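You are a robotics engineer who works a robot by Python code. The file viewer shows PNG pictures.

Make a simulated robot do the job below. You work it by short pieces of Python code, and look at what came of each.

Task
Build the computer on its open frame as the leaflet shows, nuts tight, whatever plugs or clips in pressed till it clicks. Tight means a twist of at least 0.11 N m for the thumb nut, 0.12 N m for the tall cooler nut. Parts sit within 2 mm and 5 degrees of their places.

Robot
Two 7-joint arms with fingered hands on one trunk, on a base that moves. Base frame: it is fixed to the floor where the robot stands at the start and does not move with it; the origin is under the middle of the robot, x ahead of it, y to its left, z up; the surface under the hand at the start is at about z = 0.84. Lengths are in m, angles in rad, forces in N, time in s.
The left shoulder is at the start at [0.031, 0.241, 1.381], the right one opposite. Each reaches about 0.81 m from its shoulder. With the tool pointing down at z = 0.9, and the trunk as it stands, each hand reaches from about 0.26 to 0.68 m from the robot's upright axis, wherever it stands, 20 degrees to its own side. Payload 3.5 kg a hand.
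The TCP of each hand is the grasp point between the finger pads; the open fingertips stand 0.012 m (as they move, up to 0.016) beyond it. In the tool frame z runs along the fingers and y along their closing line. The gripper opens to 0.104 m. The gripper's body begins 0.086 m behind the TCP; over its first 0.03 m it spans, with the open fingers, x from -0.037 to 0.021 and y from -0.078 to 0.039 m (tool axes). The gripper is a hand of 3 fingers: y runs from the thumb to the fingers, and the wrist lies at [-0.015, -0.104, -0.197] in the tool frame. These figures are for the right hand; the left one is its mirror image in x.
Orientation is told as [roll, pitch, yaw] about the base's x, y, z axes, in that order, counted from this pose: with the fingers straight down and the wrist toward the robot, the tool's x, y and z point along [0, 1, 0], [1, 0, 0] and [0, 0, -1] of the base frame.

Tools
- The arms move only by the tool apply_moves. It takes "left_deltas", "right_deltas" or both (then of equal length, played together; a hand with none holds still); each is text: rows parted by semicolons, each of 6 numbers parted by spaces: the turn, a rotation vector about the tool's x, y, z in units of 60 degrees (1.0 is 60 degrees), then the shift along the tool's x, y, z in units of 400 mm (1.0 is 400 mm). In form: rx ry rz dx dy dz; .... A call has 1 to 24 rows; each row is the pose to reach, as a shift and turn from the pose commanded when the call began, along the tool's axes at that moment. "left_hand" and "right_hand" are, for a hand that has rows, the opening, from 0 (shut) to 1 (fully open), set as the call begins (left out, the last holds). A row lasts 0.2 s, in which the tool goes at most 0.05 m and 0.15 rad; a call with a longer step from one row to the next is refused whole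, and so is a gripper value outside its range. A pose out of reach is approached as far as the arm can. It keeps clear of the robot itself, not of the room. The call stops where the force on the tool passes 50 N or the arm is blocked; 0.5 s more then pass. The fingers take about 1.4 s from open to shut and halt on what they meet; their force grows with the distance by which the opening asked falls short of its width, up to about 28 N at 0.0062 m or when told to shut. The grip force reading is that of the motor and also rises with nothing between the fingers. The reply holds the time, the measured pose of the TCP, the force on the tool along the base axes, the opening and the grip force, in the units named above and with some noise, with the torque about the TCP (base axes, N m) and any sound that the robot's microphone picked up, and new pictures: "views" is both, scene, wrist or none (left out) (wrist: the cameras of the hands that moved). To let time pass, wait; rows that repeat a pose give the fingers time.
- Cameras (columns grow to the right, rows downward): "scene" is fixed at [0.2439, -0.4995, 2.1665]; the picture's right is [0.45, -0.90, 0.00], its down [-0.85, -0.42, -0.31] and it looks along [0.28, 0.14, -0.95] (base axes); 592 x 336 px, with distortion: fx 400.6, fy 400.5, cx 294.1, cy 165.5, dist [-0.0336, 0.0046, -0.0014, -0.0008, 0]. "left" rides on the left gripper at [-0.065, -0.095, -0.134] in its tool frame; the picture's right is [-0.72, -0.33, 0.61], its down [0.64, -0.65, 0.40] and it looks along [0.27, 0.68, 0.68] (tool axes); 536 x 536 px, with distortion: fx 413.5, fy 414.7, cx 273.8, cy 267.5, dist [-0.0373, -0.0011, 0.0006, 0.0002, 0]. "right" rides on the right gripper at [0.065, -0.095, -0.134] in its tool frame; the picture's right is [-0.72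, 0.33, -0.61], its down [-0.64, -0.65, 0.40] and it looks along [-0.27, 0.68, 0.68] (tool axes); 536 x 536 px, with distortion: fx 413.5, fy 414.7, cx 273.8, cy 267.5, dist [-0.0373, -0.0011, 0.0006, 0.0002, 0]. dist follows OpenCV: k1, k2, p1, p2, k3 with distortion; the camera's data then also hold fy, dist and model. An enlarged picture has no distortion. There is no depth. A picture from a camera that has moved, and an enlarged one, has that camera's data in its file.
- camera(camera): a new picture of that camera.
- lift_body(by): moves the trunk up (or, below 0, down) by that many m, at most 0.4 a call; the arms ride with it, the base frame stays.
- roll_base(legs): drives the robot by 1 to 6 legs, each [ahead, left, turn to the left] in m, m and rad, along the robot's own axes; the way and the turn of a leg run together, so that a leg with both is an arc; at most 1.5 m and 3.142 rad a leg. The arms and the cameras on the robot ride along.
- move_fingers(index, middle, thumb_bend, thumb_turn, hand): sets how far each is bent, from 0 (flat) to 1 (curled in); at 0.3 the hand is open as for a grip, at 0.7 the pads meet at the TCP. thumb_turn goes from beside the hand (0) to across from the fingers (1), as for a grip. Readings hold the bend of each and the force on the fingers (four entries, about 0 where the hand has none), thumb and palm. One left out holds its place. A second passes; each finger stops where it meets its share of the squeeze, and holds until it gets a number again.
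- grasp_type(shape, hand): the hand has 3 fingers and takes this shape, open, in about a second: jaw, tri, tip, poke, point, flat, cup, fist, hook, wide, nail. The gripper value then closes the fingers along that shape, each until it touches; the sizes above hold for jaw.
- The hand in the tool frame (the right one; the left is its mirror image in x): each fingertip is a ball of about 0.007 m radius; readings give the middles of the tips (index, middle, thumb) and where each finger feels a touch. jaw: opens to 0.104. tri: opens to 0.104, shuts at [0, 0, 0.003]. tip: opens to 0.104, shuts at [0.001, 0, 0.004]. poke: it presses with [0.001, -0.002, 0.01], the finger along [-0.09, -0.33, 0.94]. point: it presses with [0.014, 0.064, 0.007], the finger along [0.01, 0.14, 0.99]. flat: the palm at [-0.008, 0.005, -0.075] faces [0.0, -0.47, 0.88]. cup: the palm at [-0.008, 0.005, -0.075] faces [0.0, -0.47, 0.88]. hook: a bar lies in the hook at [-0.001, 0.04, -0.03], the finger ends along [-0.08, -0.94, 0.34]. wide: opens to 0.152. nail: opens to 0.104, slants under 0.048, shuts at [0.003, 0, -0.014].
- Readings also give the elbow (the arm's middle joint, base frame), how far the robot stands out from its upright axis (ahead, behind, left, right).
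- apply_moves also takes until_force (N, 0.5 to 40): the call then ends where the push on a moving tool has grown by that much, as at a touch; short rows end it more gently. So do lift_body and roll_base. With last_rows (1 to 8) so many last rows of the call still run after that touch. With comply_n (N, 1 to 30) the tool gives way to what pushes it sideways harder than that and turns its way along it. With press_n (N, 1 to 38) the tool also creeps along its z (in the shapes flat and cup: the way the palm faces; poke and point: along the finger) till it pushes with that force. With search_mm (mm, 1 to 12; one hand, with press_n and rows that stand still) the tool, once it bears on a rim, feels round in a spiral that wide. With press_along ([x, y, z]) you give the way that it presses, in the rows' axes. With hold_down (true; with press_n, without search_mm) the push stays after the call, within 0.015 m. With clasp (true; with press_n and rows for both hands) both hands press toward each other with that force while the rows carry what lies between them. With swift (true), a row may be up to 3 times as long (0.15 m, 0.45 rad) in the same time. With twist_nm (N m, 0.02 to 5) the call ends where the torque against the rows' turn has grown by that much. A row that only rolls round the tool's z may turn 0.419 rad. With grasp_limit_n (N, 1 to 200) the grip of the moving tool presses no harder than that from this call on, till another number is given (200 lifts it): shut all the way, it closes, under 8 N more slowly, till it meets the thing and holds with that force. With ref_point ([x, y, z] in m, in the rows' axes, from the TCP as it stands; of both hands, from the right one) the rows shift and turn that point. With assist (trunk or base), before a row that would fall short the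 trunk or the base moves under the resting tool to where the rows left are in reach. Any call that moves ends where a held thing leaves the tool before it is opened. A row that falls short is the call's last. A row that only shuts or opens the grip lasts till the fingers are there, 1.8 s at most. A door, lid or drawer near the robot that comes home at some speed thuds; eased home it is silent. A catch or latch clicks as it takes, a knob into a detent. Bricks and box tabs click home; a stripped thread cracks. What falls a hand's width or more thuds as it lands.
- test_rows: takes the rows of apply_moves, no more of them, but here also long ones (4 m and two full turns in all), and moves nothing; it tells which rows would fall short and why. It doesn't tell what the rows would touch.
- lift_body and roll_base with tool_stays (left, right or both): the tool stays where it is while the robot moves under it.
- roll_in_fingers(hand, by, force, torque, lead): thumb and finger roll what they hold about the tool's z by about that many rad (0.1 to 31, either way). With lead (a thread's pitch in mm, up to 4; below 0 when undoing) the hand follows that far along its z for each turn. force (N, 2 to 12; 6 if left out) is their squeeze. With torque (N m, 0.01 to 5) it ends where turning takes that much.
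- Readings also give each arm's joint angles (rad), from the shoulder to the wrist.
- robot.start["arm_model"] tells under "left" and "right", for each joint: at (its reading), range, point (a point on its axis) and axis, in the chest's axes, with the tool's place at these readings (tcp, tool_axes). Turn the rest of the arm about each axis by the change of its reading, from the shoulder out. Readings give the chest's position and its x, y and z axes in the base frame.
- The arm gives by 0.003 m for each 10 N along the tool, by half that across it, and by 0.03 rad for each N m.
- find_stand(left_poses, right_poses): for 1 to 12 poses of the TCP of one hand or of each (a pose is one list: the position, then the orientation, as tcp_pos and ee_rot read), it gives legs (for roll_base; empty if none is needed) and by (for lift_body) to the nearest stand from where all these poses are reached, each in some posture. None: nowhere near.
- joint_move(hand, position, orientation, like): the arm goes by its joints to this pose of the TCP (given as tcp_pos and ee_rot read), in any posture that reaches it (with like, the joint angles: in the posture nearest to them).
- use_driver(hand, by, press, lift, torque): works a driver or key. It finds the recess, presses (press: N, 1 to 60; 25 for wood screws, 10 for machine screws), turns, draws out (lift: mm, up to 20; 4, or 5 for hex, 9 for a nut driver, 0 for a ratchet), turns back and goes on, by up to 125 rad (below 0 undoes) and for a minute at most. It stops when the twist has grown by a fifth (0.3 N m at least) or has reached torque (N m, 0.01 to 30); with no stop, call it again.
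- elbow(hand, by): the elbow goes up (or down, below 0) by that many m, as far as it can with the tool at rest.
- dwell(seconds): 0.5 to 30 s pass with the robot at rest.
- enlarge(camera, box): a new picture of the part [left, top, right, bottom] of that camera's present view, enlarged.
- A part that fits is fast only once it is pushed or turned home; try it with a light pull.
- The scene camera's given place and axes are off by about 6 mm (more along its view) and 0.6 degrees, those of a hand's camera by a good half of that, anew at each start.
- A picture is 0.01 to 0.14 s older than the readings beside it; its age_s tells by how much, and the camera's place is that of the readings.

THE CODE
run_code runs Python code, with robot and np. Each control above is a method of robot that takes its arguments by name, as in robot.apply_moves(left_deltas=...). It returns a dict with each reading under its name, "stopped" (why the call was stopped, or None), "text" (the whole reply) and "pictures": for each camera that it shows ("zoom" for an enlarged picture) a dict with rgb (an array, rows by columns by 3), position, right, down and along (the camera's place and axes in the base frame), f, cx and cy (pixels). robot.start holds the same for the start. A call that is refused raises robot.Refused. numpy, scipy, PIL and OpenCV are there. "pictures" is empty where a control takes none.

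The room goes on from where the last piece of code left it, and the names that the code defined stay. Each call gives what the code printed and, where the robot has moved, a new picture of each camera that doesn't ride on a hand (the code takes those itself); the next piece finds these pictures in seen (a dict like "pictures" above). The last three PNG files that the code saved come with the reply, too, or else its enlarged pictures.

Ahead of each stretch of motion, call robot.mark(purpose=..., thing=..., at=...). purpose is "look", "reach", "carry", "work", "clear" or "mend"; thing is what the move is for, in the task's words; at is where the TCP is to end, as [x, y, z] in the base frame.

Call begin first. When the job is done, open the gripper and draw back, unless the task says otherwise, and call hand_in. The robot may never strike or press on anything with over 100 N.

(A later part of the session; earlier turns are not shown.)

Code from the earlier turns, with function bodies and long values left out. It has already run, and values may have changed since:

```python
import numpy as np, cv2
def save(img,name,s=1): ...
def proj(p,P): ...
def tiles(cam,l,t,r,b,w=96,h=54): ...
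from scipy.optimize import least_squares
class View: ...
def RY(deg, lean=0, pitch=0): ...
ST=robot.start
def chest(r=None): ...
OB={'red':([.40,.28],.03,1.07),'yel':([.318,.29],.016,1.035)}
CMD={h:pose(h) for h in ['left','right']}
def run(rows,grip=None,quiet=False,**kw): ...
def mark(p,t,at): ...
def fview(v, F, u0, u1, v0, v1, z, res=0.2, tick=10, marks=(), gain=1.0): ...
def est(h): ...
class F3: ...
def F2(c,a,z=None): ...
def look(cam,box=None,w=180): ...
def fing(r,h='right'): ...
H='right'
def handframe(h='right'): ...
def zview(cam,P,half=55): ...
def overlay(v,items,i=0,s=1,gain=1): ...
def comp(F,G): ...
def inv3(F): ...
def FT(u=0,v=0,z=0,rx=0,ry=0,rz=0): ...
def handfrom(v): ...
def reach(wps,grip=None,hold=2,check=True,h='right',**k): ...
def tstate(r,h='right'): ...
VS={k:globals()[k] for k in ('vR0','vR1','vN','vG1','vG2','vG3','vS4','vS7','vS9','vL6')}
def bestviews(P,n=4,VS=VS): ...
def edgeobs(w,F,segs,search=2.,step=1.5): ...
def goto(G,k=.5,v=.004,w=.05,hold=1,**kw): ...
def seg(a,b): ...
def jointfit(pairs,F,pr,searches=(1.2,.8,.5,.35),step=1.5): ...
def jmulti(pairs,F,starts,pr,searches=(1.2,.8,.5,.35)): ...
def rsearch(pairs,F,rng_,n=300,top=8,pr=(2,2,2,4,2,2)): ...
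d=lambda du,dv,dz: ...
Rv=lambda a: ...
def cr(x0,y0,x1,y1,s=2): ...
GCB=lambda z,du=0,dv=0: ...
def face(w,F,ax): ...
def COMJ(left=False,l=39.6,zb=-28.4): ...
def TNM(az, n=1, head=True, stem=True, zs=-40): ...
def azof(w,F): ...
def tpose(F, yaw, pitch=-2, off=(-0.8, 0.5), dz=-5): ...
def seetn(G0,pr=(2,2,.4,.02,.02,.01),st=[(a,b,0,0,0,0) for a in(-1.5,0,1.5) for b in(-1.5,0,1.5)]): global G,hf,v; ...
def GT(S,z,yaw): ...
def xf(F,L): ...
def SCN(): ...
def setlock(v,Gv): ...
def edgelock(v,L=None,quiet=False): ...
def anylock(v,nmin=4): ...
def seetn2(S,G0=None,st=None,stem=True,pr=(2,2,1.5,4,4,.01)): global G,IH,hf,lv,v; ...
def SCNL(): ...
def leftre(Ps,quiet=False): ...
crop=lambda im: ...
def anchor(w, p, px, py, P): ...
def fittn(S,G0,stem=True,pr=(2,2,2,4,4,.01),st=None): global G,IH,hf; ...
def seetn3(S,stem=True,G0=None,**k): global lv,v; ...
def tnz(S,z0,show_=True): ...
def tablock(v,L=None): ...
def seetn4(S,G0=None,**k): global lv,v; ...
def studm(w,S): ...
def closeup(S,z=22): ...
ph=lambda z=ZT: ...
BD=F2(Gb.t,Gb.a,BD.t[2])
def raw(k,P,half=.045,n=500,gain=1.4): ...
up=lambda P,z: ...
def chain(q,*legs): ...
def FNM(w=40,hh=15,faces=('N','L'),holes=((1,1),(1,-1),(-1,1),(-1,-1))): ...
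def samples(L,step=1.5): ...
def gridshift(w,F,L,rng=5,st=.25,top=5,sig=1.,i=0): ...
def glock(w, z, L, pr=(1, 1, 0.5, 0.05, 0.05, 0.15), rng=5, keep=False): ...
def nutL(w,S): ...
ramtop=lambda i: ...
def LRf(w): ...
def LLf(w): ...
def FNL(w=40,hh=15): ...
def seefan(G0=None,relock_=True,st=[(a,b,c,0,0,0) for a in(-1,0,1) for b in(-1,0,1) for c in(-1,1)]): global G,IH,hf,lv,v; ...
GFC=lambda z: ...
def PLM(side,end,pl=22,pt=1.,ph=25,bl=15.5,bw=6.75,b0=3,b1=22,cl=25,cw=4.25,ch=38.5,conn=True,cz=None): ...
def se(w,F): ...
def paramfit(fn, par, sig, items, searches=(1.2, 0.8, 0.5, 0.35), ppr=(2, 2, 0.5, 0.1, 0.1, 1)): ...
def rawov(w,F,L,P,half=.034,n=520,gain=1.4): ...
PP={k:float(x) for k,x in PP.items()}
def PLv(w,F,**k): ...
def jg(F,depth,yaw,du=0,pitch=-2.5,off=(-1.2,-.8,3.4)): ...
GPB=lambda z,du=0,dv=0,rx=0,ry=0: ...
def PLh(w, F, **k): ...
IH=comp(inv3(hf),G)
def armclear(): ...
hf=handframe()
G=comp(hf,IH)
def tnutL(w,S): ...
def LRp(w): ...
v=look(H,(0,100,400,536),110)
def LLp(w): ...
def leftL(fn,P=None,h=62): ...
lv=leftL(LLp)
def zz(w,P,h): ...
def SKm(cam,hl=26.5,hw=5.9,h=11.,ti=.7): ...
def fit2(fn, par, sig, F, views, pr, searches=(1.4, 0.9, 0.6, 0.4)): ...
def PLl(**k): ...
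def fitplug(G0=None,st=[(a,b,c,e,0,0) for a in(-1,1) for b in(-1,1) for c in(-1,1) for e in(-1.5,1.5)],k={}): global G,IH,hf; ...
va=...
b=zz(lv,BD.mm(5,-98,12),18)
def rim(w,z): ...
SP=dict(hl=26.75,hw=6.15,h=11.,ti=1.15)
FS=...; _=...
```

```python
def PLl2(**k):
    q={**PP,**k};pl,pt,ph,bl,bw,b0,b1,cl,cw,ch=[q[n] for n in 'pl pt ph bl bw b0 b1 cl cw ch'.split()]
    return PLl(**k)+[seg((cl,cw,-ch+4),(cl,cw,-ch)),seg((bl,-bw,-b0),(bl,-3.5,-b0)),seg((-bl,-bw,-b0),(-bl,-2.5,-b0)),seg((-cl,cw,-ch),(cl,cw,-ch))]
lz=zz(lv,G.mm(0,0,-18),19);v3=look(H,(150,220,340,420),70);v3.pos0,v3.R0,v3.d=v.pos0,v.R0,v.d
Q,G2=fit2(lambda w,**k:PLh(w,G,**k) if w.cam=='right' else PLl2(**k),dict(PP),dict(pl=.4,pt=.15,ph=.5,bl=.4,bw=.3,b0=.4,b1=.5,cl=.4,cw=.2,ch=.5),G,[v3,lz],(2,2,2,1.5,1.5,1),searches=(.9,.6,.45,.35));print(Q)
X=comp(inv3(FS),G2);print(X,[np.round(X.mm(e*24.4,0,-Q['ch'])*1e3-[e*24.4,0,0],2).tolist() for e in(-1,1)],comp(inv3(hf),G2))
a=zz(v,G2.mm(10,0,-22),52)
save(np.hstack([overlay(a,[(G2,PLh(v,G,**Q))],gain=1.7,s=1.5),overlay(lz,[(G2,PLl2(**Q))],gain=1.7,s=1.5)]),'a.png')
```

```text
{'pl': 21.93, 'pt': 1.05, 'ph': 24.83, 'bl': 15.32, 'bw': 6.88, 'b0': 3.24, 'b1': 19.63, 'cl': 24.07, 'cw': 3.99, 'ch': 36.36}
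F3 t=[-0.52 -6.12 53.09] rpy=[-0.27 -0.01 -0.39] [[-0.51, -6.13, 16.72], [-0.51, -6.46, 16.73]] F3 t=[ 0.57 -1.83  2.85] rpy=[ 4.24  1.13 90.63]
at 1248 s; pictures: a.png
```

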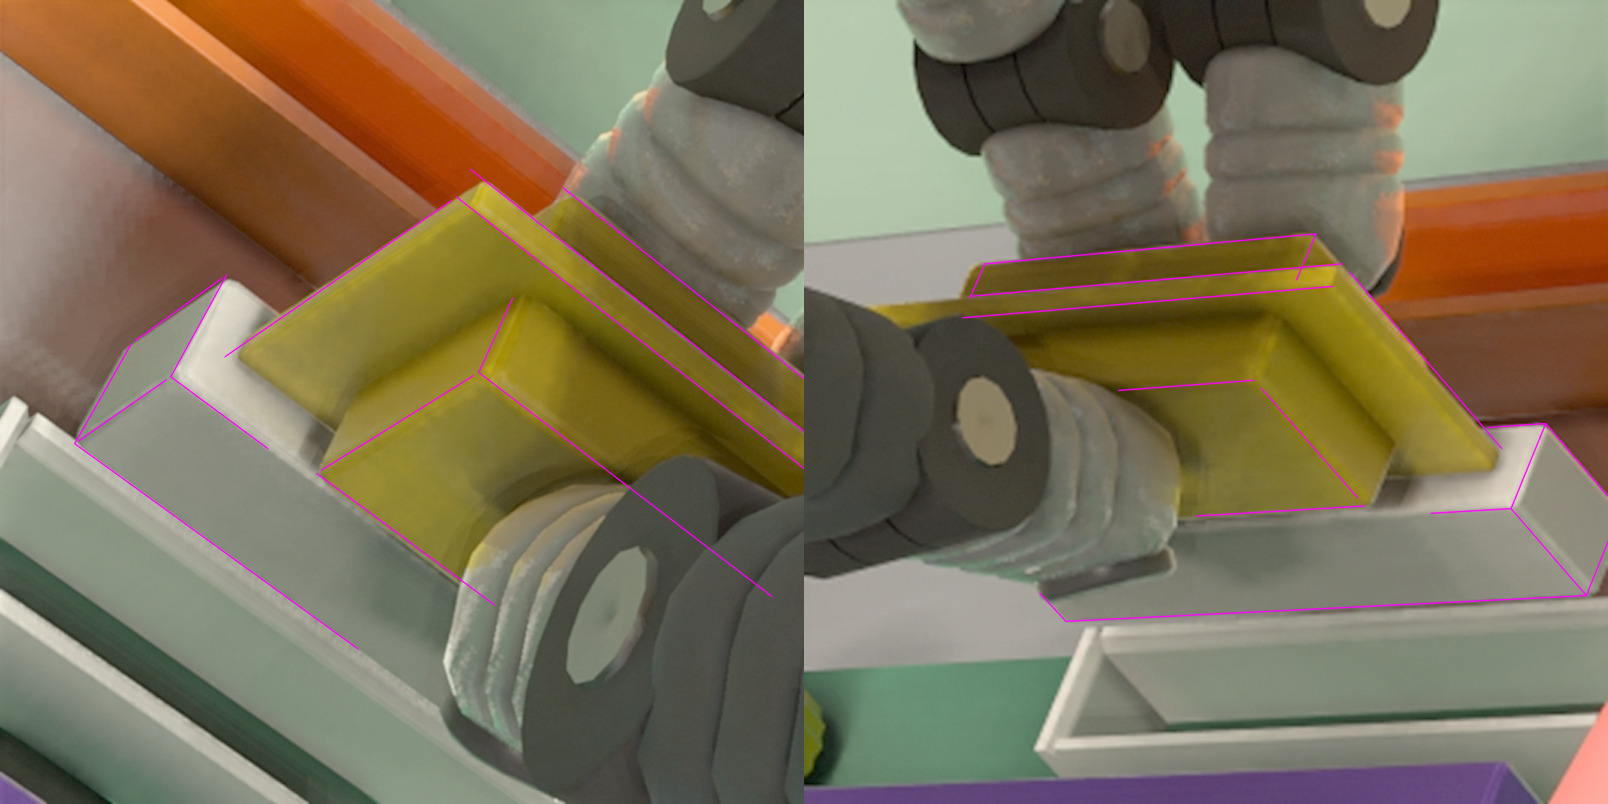

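```python
PP=dict(Q);PP['pl']=21.7;G=G2;IH=comp(inv3(hf),G)
GPS=lambda zf,du=0,dv=0,rx=0,ry=0:comp(comp(FS,FT(du,dv,zf,rx,ry)),FT(0,0,PP['ch']))
r=goto(GPS(12.9),v=.004)
FSB=comp(inv3(BD),FS)
def seeplug(k={},st=[(a,b,c,0,0,0) for a in(-.7,.7) for b in(-.7,.7) for c in(-1,1)],G0=None):
    global v,lv,hf,G,IH
    sk=lambda cam:[x for i,x in enumerate(xf(FSB,SKm(cam,**SP))) if i not in(0,)]
    v=look(H,(0,100,400,536),100);glock(v,zview(H,BD.mm(5,-88,20),175),LRp(v)+sk('right')*3,pr=(1.5,1.5,1.5,.1,.1,.3),rng=6)
    lv=leftL(lambda w:LLp(w)+sk('left')*3)
    for w in(v,lv):
        L=sk(w.cam);Gv=jointfit([(w,L)],BD,(.4,.4,.1,.01,.01,.05),(.5,.35));print('   rim off',w.cam,np.round(BD.inv(Gv.t)*1e3,2));setlock(w,Gv)
    hf=handfrom(v);G0=G0 or comp(hf,IH)
    v3=look(H,(150,220,340,420),70);v3.pos0,v3.R0,v3.d=v.pos0,v.R0,v.d;lz=zz(lv,G0.mm(0,0,-18),19)
    G=jmulti([(v3,PLh(v,G0,**k)),(lz,PLl2())],G0,st,(1.5,1.5,1.5,1.5,1.5,1),(1.,.7,.45,.35));IH=comp(inv3(hf),G);X=comp(inv3(FS),G)
    print(' in socket',X,'foot ends',[np.round(X.mm(e*24,0,-PP['ch'])*1e3-[e*24,0,0],2).tolist() for e in(-1,1)],'\n IH',IH)
    a=zz(v,FS.mm(0,0,16),68);b=zz(lv,FS.mm(0,0,20),21)
    save(np.hstack([overlay(a,[(G,PLh(v,G,**k)),(FS,SKm('right',**SP))],gain=1.6,s=1.5),overlay(b,[(G,PLl2()),(FS,SKm('left',**SP))],gain=1.6,s=1.5)]),'a.png')
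seeplug();armclear()
```

```text
lag [-1.3 -1.8 -0.7]
  t 1248.7 None yaw -77.2 T [-0.02, 0.02, 0.01] F [0.4, -0.8, -1.0] w 0.0096 [10.7, 5.2, 0.0, 0.1, 16.0, 0.0] [[6.8, 5.6, 3.4], [-10.5, 7.2, 3.0], [0.6, -8.2, 2.6]] {}
 glock right [(0.75, 2.0, 94.4), (-2.25, 1.75, 72.2), (-3.25, 1.75, 70.0)] F3 t=[0.78 1.86 0.28] rpy=[ 0.21  0.06 -0.16]
 glock left [(0.0, 1.25, 108.8), (0.0, 4.5, 43.2), (2.75, 4.5, 40.4)] F3 t=[-0.81  1.57  0.9 ] rpy=[-0.13 -0.02 -0.08]
   rim off right [0.03 0.01 0.03]
   rim off left [-0.16 -0.05 -0.01]
  scores [230, 229, 228, 215, 159, 151, 122, 120]
 in socket F3 t=[ 0.53  0.01 50.21] rpy=[ 0.39  0.53 -0.25] foot ends [[0.2, 0.36, 14.07], [0.19, 0.15, 13.63]] 
 IH F3 t=[ 0.25 -1.63  3.28] rpy=[ 4.44  1.51 90.27]
  arm clear 0.041 red [ 0.79  0.05  0.49  0.98 -0.98 -1.9   1.84]
at 1249 s; pictures: scene, a.png
```

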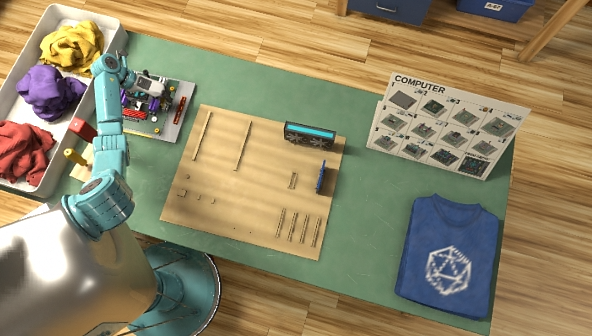

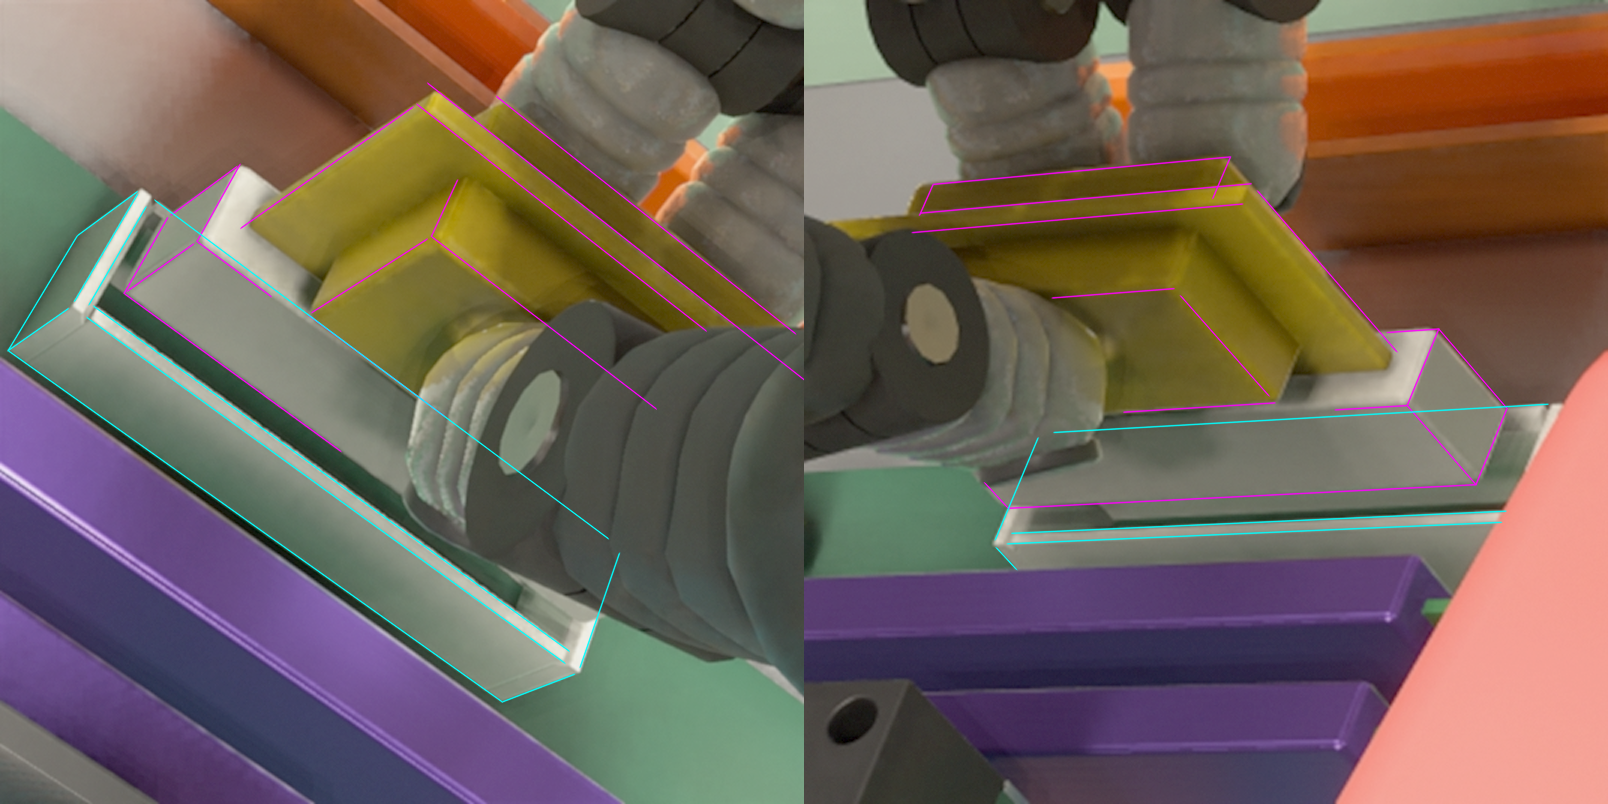

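```python
mark('work','power plug',BD.mm(5,-97.5,33))
p,R=CMD[H]
W=[(p+d(-.2,-.2,-z),R) for z in(1.5,3,4.5,6,7.5,9,10.5,12)]
r=run({H:W},until_force=4,quiet=True);tstate(r)
seeplug(k=dict(cz=29))
```

```text
t 1250.5 stopped in row 7 (right hand): the force on the tool changed by as much as was asked; the commanded pose now lies on the row's line, as far along as the tool got yaw -77.2 T [0.03, 0.02, 0.04] F [-0.2, -0.1, -0.6] w 0.0101 [10.5, 5.6, 0.0, 0.1, 16.1, 0.0] [[6.2, 5.7, 3.1], [-11.2, 7.0, 3.5], [1.4, -8.1, 2.7]] {}
 glock right [(-0.75, 3.25, 88.9), (-4.75, 3.0, 68.3), (-5.5, 3.0, 67.6)] F3 t=[-0.83  2.82 -0.15] rpy=[ 0.22  0.11 -0.12]
 glock left [(0.25, 1.0, 100.8), (4.0, 1.0, 75.9), (-5.0, 1.0, 74.6)] F3 t=[-0.36  1.27  0.43] rpy=[-0.14 -0.02 -0.15]
   rim off right [0.01 0.01 0.02]
   rim off left [-0.01  0.01 -0.  ]
  scores [194, 192, 191, 187, 130, 125, 125, 123]
 in socket F3 t=[ 1.86 -0.04 43.88] rpy=[-0.24  1.43  0.55] foot ends [[0.97, -0.43, 8.13], [0.95, 0.03, 6.94]] 
 IH F3 t=[-0.18 -1.04  3.86] rpy=[ 3.7   2.31 91.07]
at 1251 s; pictures: scene, a.png
```

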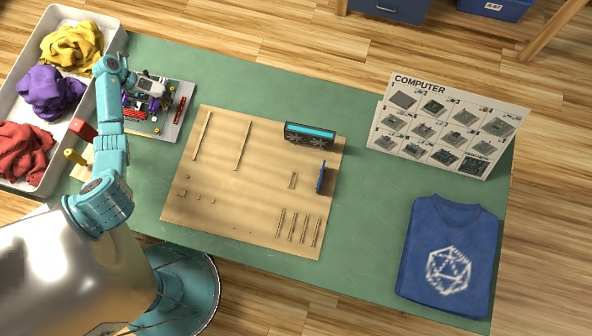

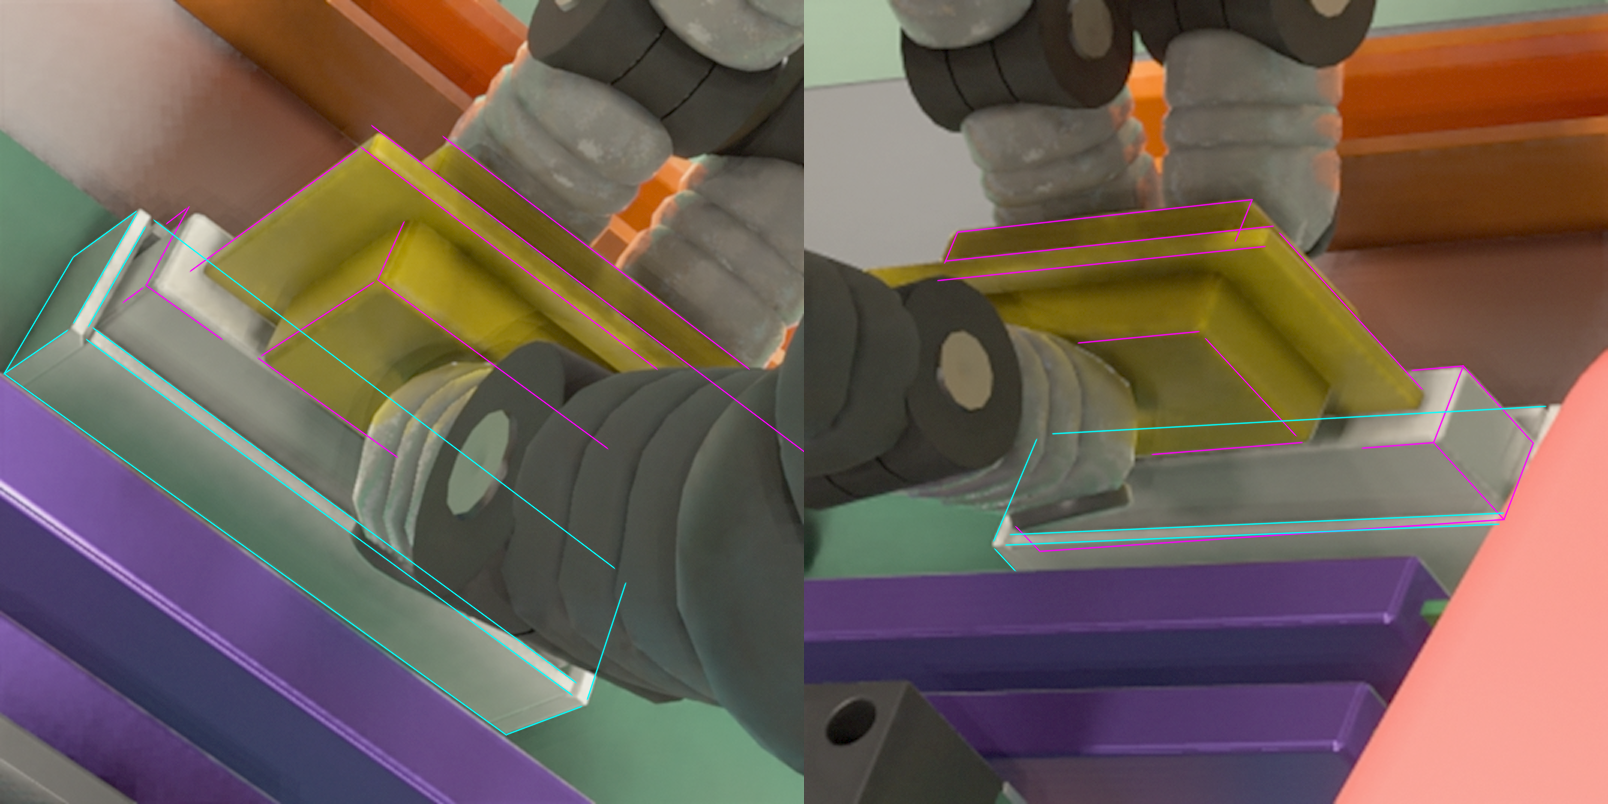

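```python
p,R=CMD[H];print((est(H)[0]-p)*1e3)
W=[(p+d(-.9*min(1,z/3),0,-z),R) for z in(1.5,3,4.5,6,7.5,9,10.5,12,13)]
r=run({H:W},until_force=12,quiet=True);tstate(r)
seeplug(k=dict(cz=26),st=[(a,b,c,0,0,0) for a in(-.7,.7) for b in(-.7,.7) for c in(-1,1,3)])
```

```text
[0.0552 0.5123 0.4907]
  t 1252.8 stopped in row 9 (right hand): the force on the tool changed by as much as was asked; the commanded pose now lies on the row's line, as far along as the tool got yaw -77.2 T [-0.03, 0.04, 0.0] F [1.9, -0.2, 2.1] w 0.0101 [11.3, 5.0, 0.1, 0.1, 16.5, 0.1] [[6.3, 6.3, 4.5], [-11.1, 6.0, 3.1], [0.6, -8.3, 2.4]] {}
 glock right [(0.0, 3.25, 79.3), (-3.0, 3.0, 62.9), (-4.75, 3.0, 62.2)] F3 t=[-0.06  2.59 -1.02] rpy=[ 0.09  0.09 -0.22]
 glock left [(-0.25, 1.5, 97.7), (-3.25, 1.5, 74.5), (3.75, 1.25, 73.6)] F3 t=[-1.    1.79  0.9 ] rpy=[-0.1  -0.02 -0.08]
   rim off right [-0.03 -0.01  0.  ]
   rim off left [-0.09 -0.02 -0.  ]
  scores [192, 191, 190, 188, 181, 165, 132, 119, 114, 112, 108, 88]
 in socket F3 t=[ 2.69  0.41 40.51] rpy=[-0.71  2.24  0.47] foot ends [[1.29, -0.25, 5.12], [1.25, 0.14, 3.24]] 
 IH F3 t=[-0.06 -0.49  3.82] rpy=[ 3.23  3.6  91.03]
at 1253 s; pictures: scene, a.png
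```

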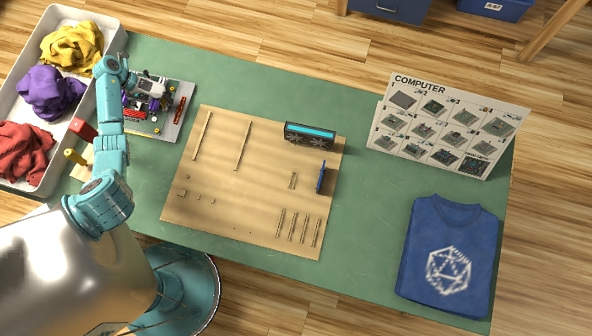

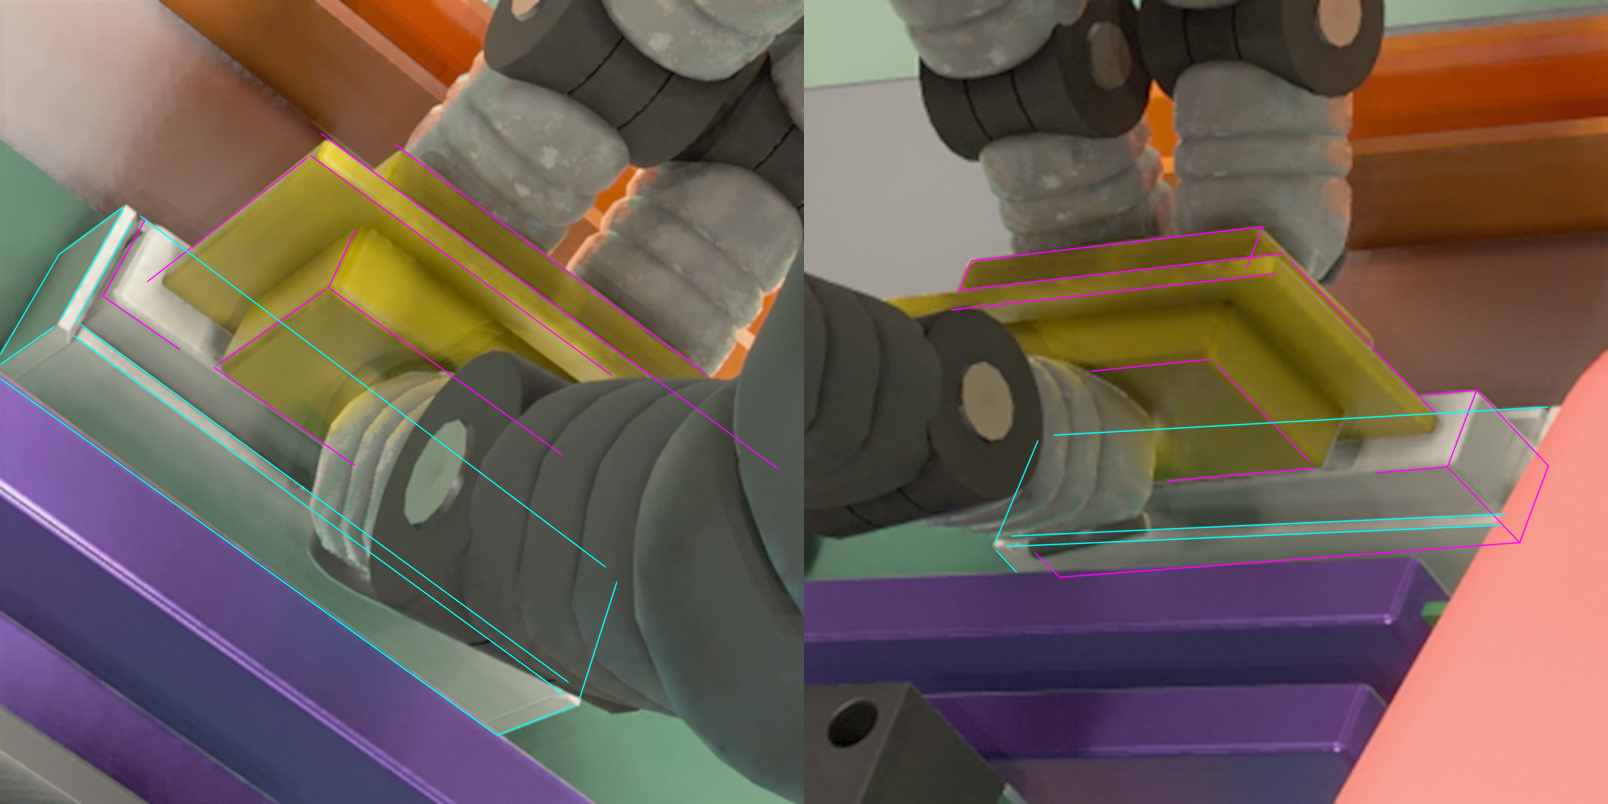

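```python
p,R=CMD[H];c=FS.mm(0,0,20);Rr=Rv(-1.5);p2=c+Rr@(p-c)+d(.3,0,0);R2=Rr@R
dn=R.T@np.array([0,0,-1.])
r=run({H:[(p2,R2)]*6},press_n=20,press_along=[float(x) for x in dn],quiet=True);tstate(r);print(r.get('right_mean force'))
seeplug(k=dict(cz=25.5),st=[(a,b,c,0,e,0) for a in(-.7,.7) for b in(-.7,.7) for c in(-2,0,2) for e in(0,-2)])
```

```text
t 1254.3 None yaw -77.6 T [0.02, 0.01, -0.02] F [-2.1, -1.7, 19.3] w 0.0104 [13.3, 6.7, 0.0, 0.1, 19.3, 0.1] [[6.4, 6.4, 2.8], [-11.2, 6.7, 2.3], [0.6, -7.3, 2.5]] {'heard': 'snap'}
[-1.98, -0.53, 14.83]
 glock right [(-1.5, 3.5, 68.2), (-5.75, 3.5, 54.6), (2.5, 3.5, 52.1)] F3 t=[-1.69  3.15 -0.74] rpy=[ 0.23  0.13 -0.13]
 glock left [(-0.25, 3.0, 92.4), (-3.25, 3.0, 72.4), (3.75, 3.0, 71.6)] F3 t=[-0.88  3.22  0.46] rpy=[-0.14 -0.03 -0.1 ]
   rim off right [0.01 0.02 0.02]
   rim off left [ 0.13 -0.08  0.01]
  scores [172, 171, 167, 163, 160, 156, 156, 153, 146, 143, 142, 142, 117, 111, 110, 109, 107, 105, 104, 104, 103, 102, 95, 91]
 in socket F3 t=[ 0.6  -0.22 36.48] rpy=[ 0.02 -0.81  0.2 ] foot ends [[1.11, -0.29, -0.21], [1.1, -0.12, 0.46]] 
 IH F3 t=[ 0.26 -1.11  5.26] rpy=[ 4.24  1.93 90.99]
at 1254 s; pictures: scene, a.png
```

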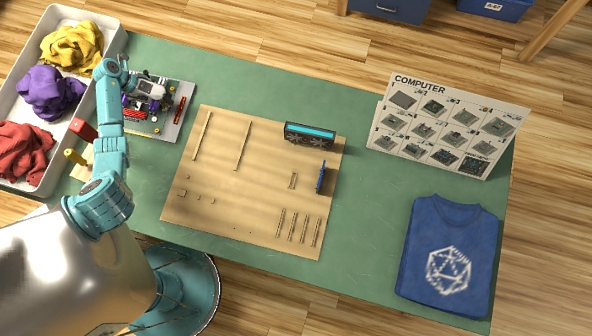

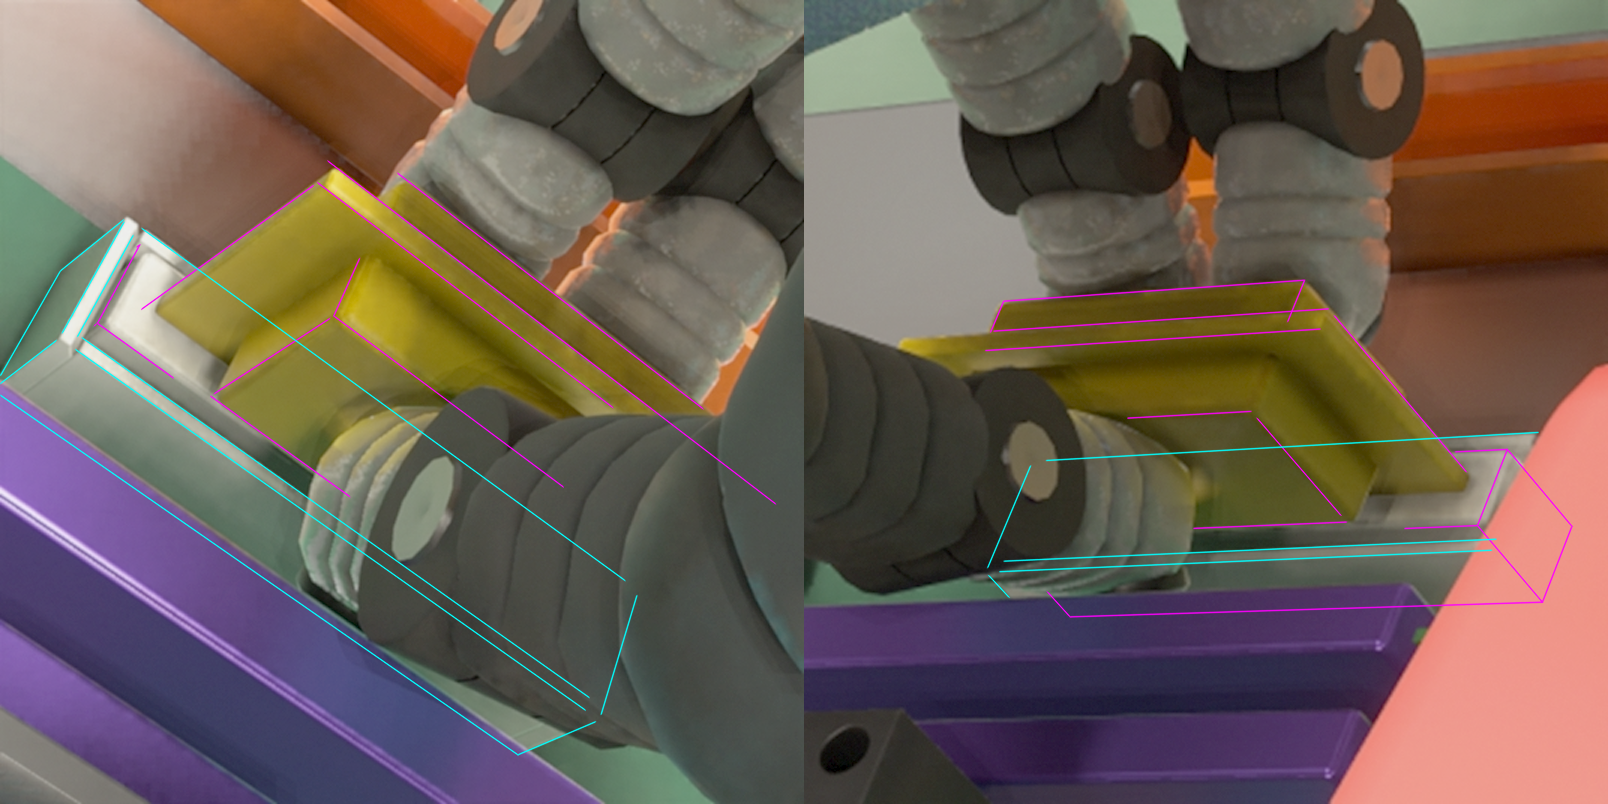

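```python
mark('clear','power plug',BD.mm(5,-100,75))
p,R=CMD[H];lag=est(H)[0]-p;print(lag*1e3)
if lag[2]>.001:
    r=run({H:[(p+lag*.9,R)]*2},quiet=True);tstate(r)
p,R=CMD[H]
r=run({H:[(p+d(0,-.8,.3),R),(p+d(0,-1,2),R),(p+d(0,-1.5,8),R),(p+d(0,-3,20),R),(p+d(0,-10,36),R)]},grip={H:.165},grasp_limit_n=200,quiet=True);tstate(r)
SSD=np.array([.64,-.41,.917]);print(bestviews(SSD-[0,0,.03],10))
ks=[b[1] for b in bestviews(SSD-[0,0,.03],10)]
ims=[raw(k,SSD-[0,0,.033],.075,500) for k in ks[:6]]
save(np.vstack([np.hstack(ims[:3]),np.hstack((ims[3:]+[ims[0]*0]*3)[:3])]),'b.png')
save(np.hstack([cr(395,590,765,860,2.1),cr(750,600,1120,870,2.1)]),'a.png')
```

```text
[-0.3801  0.1758 -0.3947]
  t 1257.3 None yaw -77.5 T [-0.01, 0.0, -0.01] F [0.0, -0.6, -0.1] w 0.0166 [0.0, 0.1, 0.0, 0.0, 0.0, 0.0] [] {}
[(np.float64(8.3), 'vP1', [-0.01, 0.19, 0.16]), (np.float64(7.6), 'vG2', [-0.09, 0.12, 0.13]), (np.float64(7.6), 'vC1', [-0.09, 0.1, 0.22]), (np.float64(5.8), 'vG1', [0.06, 0.23, 0.13]), (np.float64(5.3), 'vK1', [-0.17, 0.22, 0.19]), (np.float64(4.3), 'vG3', [-0.38, 0.06, 0.2]), (np.float64(3.7), 'vR1', [-0.28, 0.17, 0.35]), (np.float64(3.3), 'vR0', [-0.33, 0.21, 0.35]), (np.float64(3.0), 'vC2', [-0.08, 0.09, 0.11]), (np.float64(2.6), 'vL6', [-0.3, 0.69, 0.38])]
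at 1257 s; pictures: scene, b.png, a.png
```

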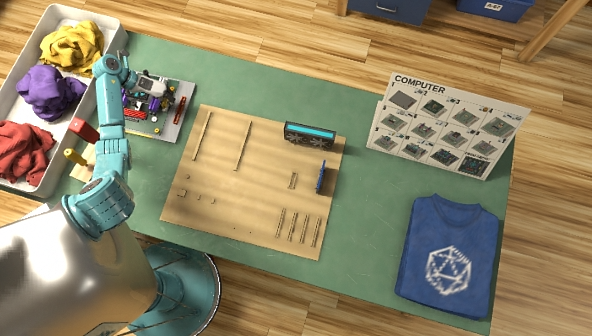

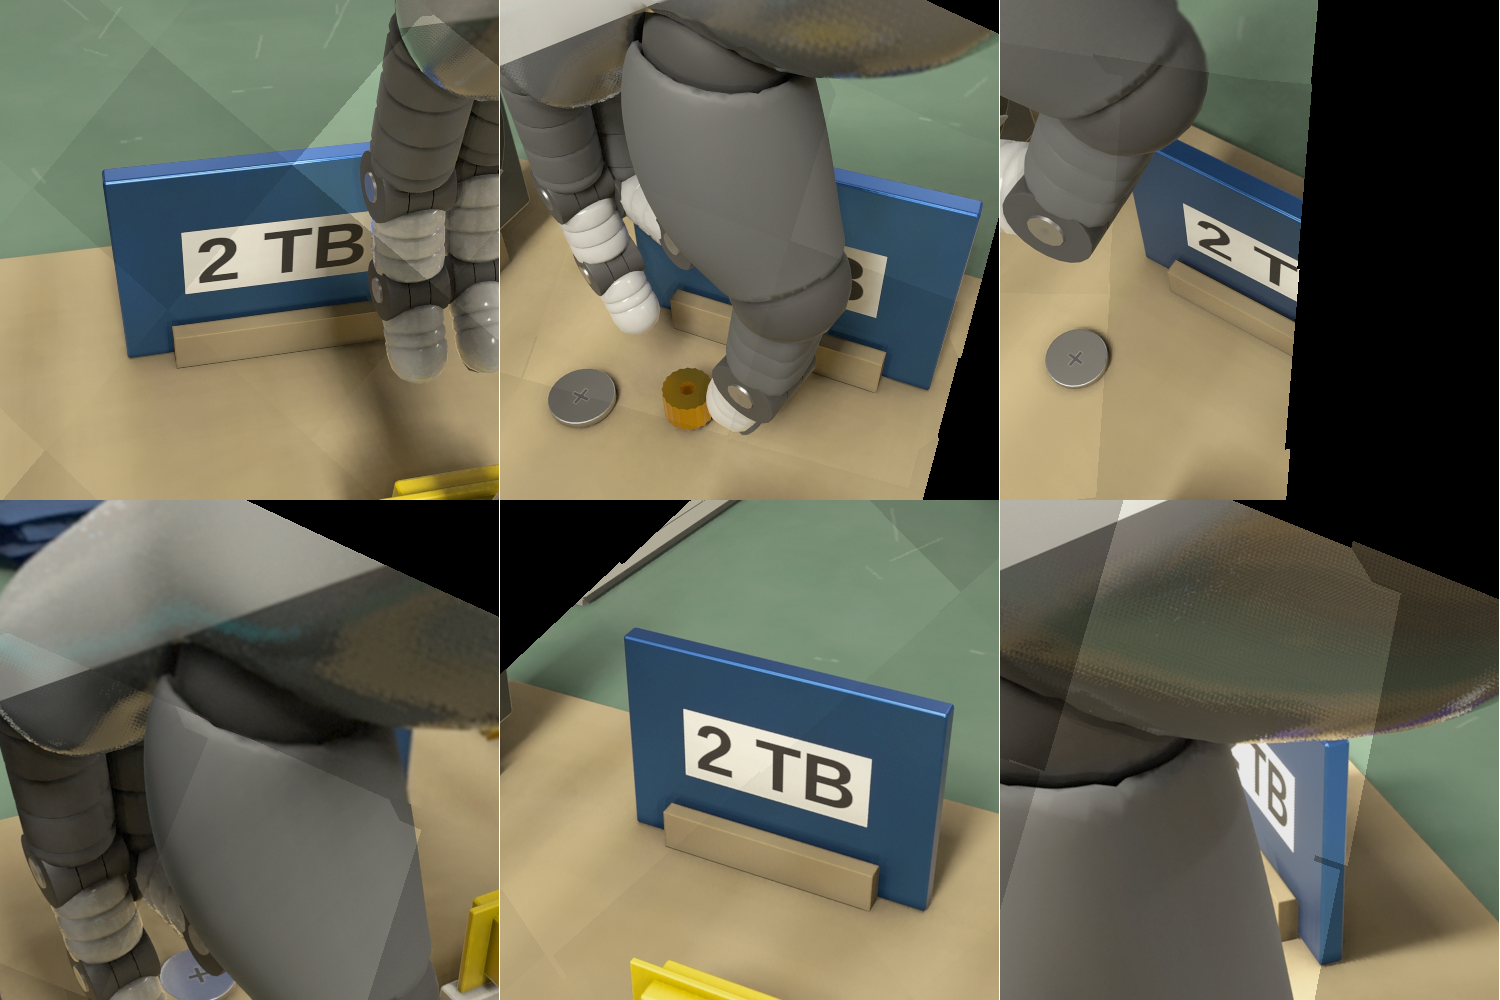

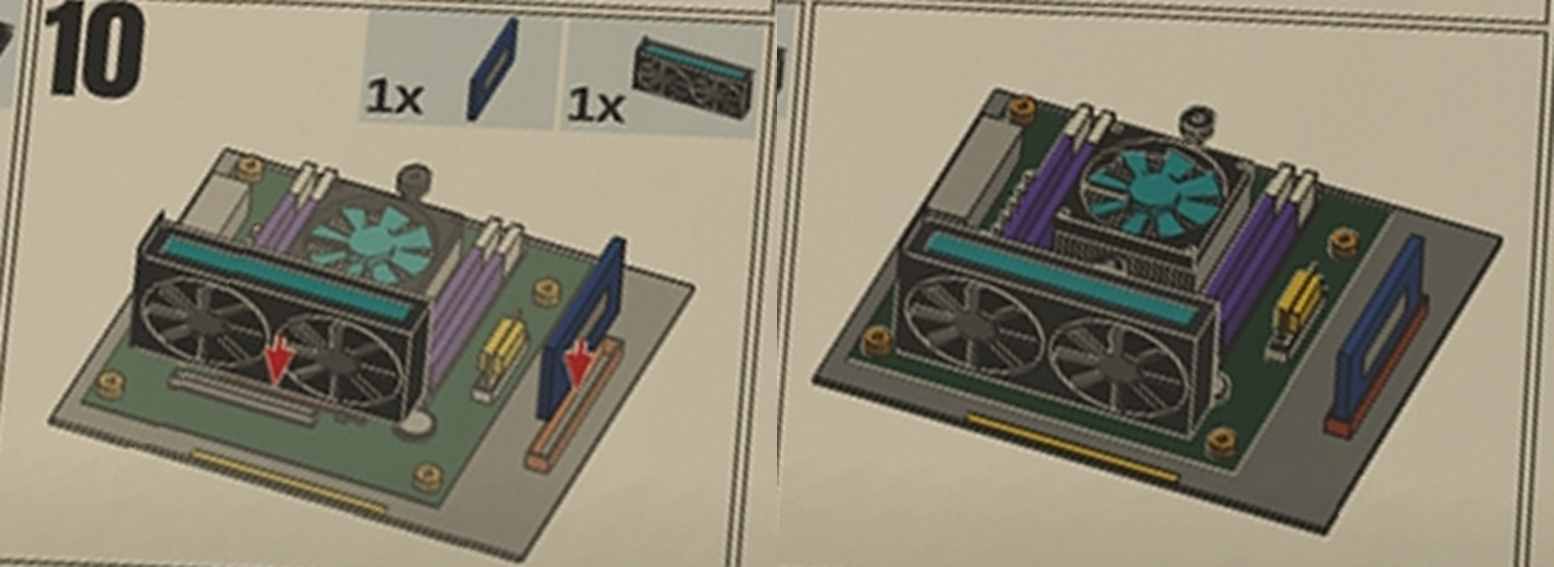

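```python
def SDM(s,e,l=50,t=3.5,h=70,lab=True,hz=None,ll=29,l0=20,l1=45):
    hz=hz or h
    L=[seg((-l,a*t,0),(l,a*t,0)) for a in(-1,1)]+[seg((a*l,s*t,-1),(a*l,s*t,-hz+1)) for a in(-1,1)]+[seg((e*l,-s*t,-1),(e*l,-s*t,-hz+1))]+[seg((a*l,-t+.5,0),(a*l,t-.5,0)) for a in(-1,1)]
    if hz==h: L+=[seg((-l,s*t,-h),(l,s*t,-h))]
    if lab: L+=[np.array([[-ll,s*t,-l0],[ll,s*t,-l0],[ll,s*t,-l1],[-ll,s*t,-l1],[-ll,s*t,-l0]])]
    return L
FD0=F2(np.array([.64,-.41,.9155]),12);w=VS['vK1']
FD=rsearch([(w,SDM(*se(w,FD0),lab=False))],FD0,(8,5,.3,0,0,3),n=60,pr=(4,4,.3,.05,.05,3));print(FD)
def sideim(w,F,s,t=3.5,z0=-75,z1=6,l=56,res=.15):
    return fview(w,comp(F,F3(np.array([0,s*t/1e3,0]),np.array([[0,s,0],[0,0,s],[1,0,0.]]))),z0,z1,-l,l,0,res,10,gain=1.3)
save(np.hstack([rawov(w,FD,SDM(*se(w,FD)),FD.mm(0,0,-35),.062,540),sideim(w,FD,1)]),'a.png')
save(overlay(zview('scene',FD.mm(0,0,-30),22),[],gain=1.3,s=1.5),'b.png')
```

```text
search [186, 186, 185, 183, 158, 139, 137, 136] 30s
F3 t=[ 631.94 -410.79  915.08] rpy=[-0.02 -0.03 12.35]
at 1257 s; pictures: a.png, b.png
```

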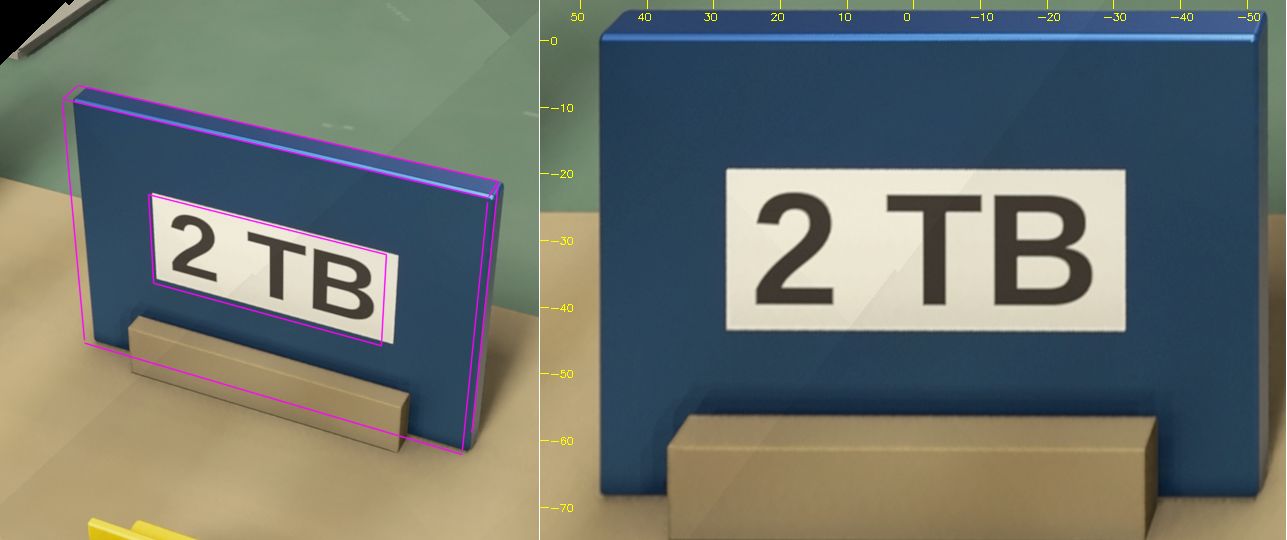

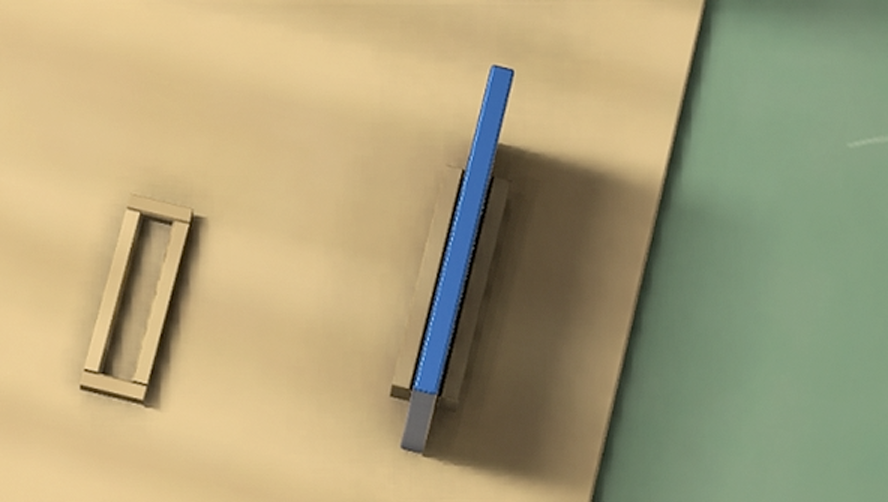

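```python
SD=dict(ll=30.4,l0=20.2,l1=44.7)
Fs=[]
for k in('vK1','vP1'):
    w=VS[k];L=SDM(*se(w,FD),**SD)
    F=jmulti([(w,L)],comp(FD,FT(0,-3,-2)),[(a,b,c,0,0,0) for a in(-2,0,2) for b in(-2,0,2) for c in(-1,2)],(3,3,3,.1,.1,1),(1.6,1,.6,.4));print(k,F);Fs.append(F)
save(np.hstack([rawov(VS[k],F,SDM(*se(VS[k],F),**SD),F.mm(0,0,-35),.062,540) for k,F in zip(('vK1','vP1'),Fs)]),'a.png')
FD=F2(Fs[1].t,12.2)
q0=np.array(ST['right_joint angles']);ch=chest();p,R=CMD[H]
sP=FD.mm(0,0,-8);sB=BD.mm(0,-145,52)
OB.pop('ssd',None)
qa=chain(q0,('to ssd',[(p,R),(np.array([.64,0,.975]),RY(-78)),(up(sP,.05)+[0,.05,0],RY(-78)),(sP,RY(-78))]))
for xm in(.62,.66):
  chain(qa,('to slot',[(sP,RY(-78)),(up(sP,.035),RY(-78)),(np.array([.61,-.25,.975]),RY(-50)),(np.array([xm,-.06,.985]),RY(30)),(up(sB,.045),RY(102.7)),(sB,RY(102.7))]))
```

```text
scores [328, 327, 326, 325, 323, 323, 296, 296, 295, 295, 240, 205, 204, 199, 180, 175, 145, 141]
vK1 F3 t=[ 632.23 -414.61  912.68] rpy=[-0.31 -0.16 12.49]
  scores [199, 198, 195, 195, 195, 192, 192, 192, 190, 190, 168, 157, 155, 150, 146, 144, 143, 115]
vP1 F3 t=[ 631.57 -416.12  913.33] rpy=[-0.02 -0.04 12.16]
to ssd           (np.float64(0.0), 0.07, 0.7, 0.042, 'red', array([ 0.14,  0.51,  1.86,  1.36, -0.56, -1.27,  0.55]), array([ 0.4 , -0.12,  1.06]))
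to slot          (np.float64(0.0), 0.24, 0.51, 0.083, 'gpuR', array([ 0.16,  0.67,  0.43,  1.37,  1.16, -1.5 , -1.15]), array([ 0.44, -0.1 ,  1.08]))
to slot          (np.float64(0.0), 0.27, 0.5, 0.083, 'gpuR', array([ 0.17,  0.67,  0.44,  1.37,  1.14, -1.51, -1.15]), array([ 0.44, -0.1 ,  1.08]))
at 1257 s; pictures: a.png
```

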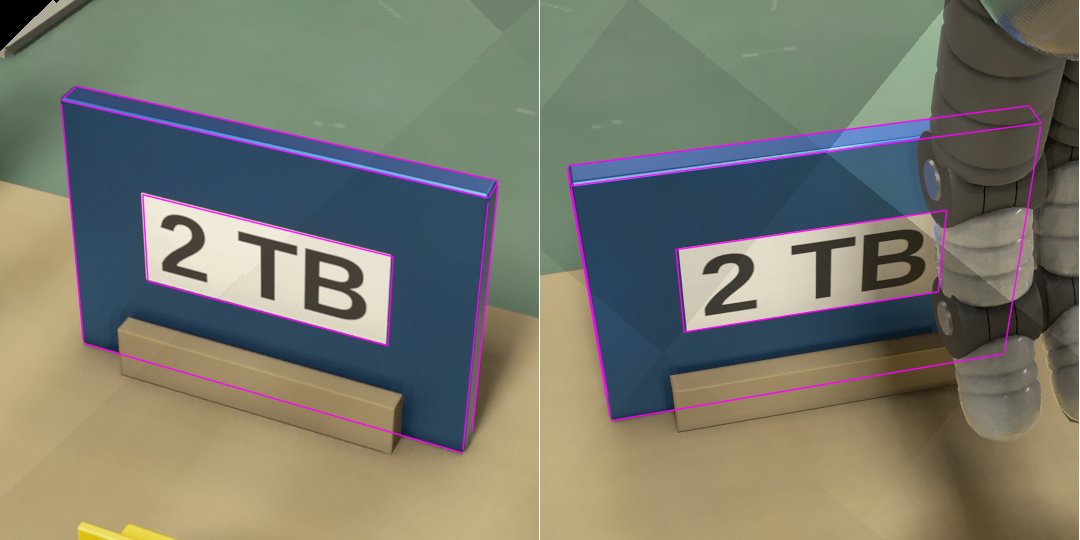

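```python
FD=F2(FD.t,12.2,.9145)
mark('reach','drive',FD.mm(0,0,-8))
p,R=CMD[H]
wps=[(p+[.003,-.06,.02],R),(FD.mm(0,60,55),RY(-78)),(FD.mm(0,0,22),RY(-78))]
r=reach(wps,grip=.25,blend=.03,hold=1);fing(r)
v=look(H,(0,100,400,536),130);hf=handframe()
def SDh(w,F,**k): return SDM(*se(w,F),**{**SD,**k})
G=jmulti([(v,SDh(v,FD))],FD,[(a,b,0,0,0,0) for a in(-2,0,2) for b in(-2,0,2)],(3,3,1.5,.1,.1,.6),(1.6,1,.6,.4));print(G,comp(inv3(G),hf))
save(np.hstack([v.fixed()[0]['rgb'],overlay(zview(H,G.mm(0,0,-25),150),[(G,SDh(v,G))],gain=1.3)]),'a.png')
```

```text
right rows 17 err 0.0000 margin 0.00 clear 0.055 red row 0 elbow [ 0.359  -0.1844  1.063 ] q [-0.19  0.49  1.65  1.43 -0.25 -1.49  0.81]
t 1261.3 stopped None {}
  right [ 0.6338 -0.4162  0.9281] [ -0.4  -0.2 -78. ] F [0.1, -0.9, -0.2] T [-0.01, 0.03, 0.05] w 0.0255 g 0.1 el [0.369, -0.1709, 1.0606]
  err right [ 2.7  0.  -8.4 -3.3  6.4 -0.7]
    [0.6, 0.6, 0.6, 1.0] [[0.0058, 0.02, 0.0039], [-0.0109, 0.0203, 0.0034], [0.0001, -0.0215, 0.0033]] [0.0, 0.0, 0.0, 0.0, 0.1, 0.0] None
  scores [252, 228, 203, 186, 185, 162, 162, 161, 145]
F3 t=[ 630.63 -413.61  913.02] rpy=[-0.05  0.08 11.59] F3 t=[ 3.1  -3.17 15.05] rpy=[ -0.32  -0.06 -89.63]
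at 1261 s; pictures: scene, a.png
```

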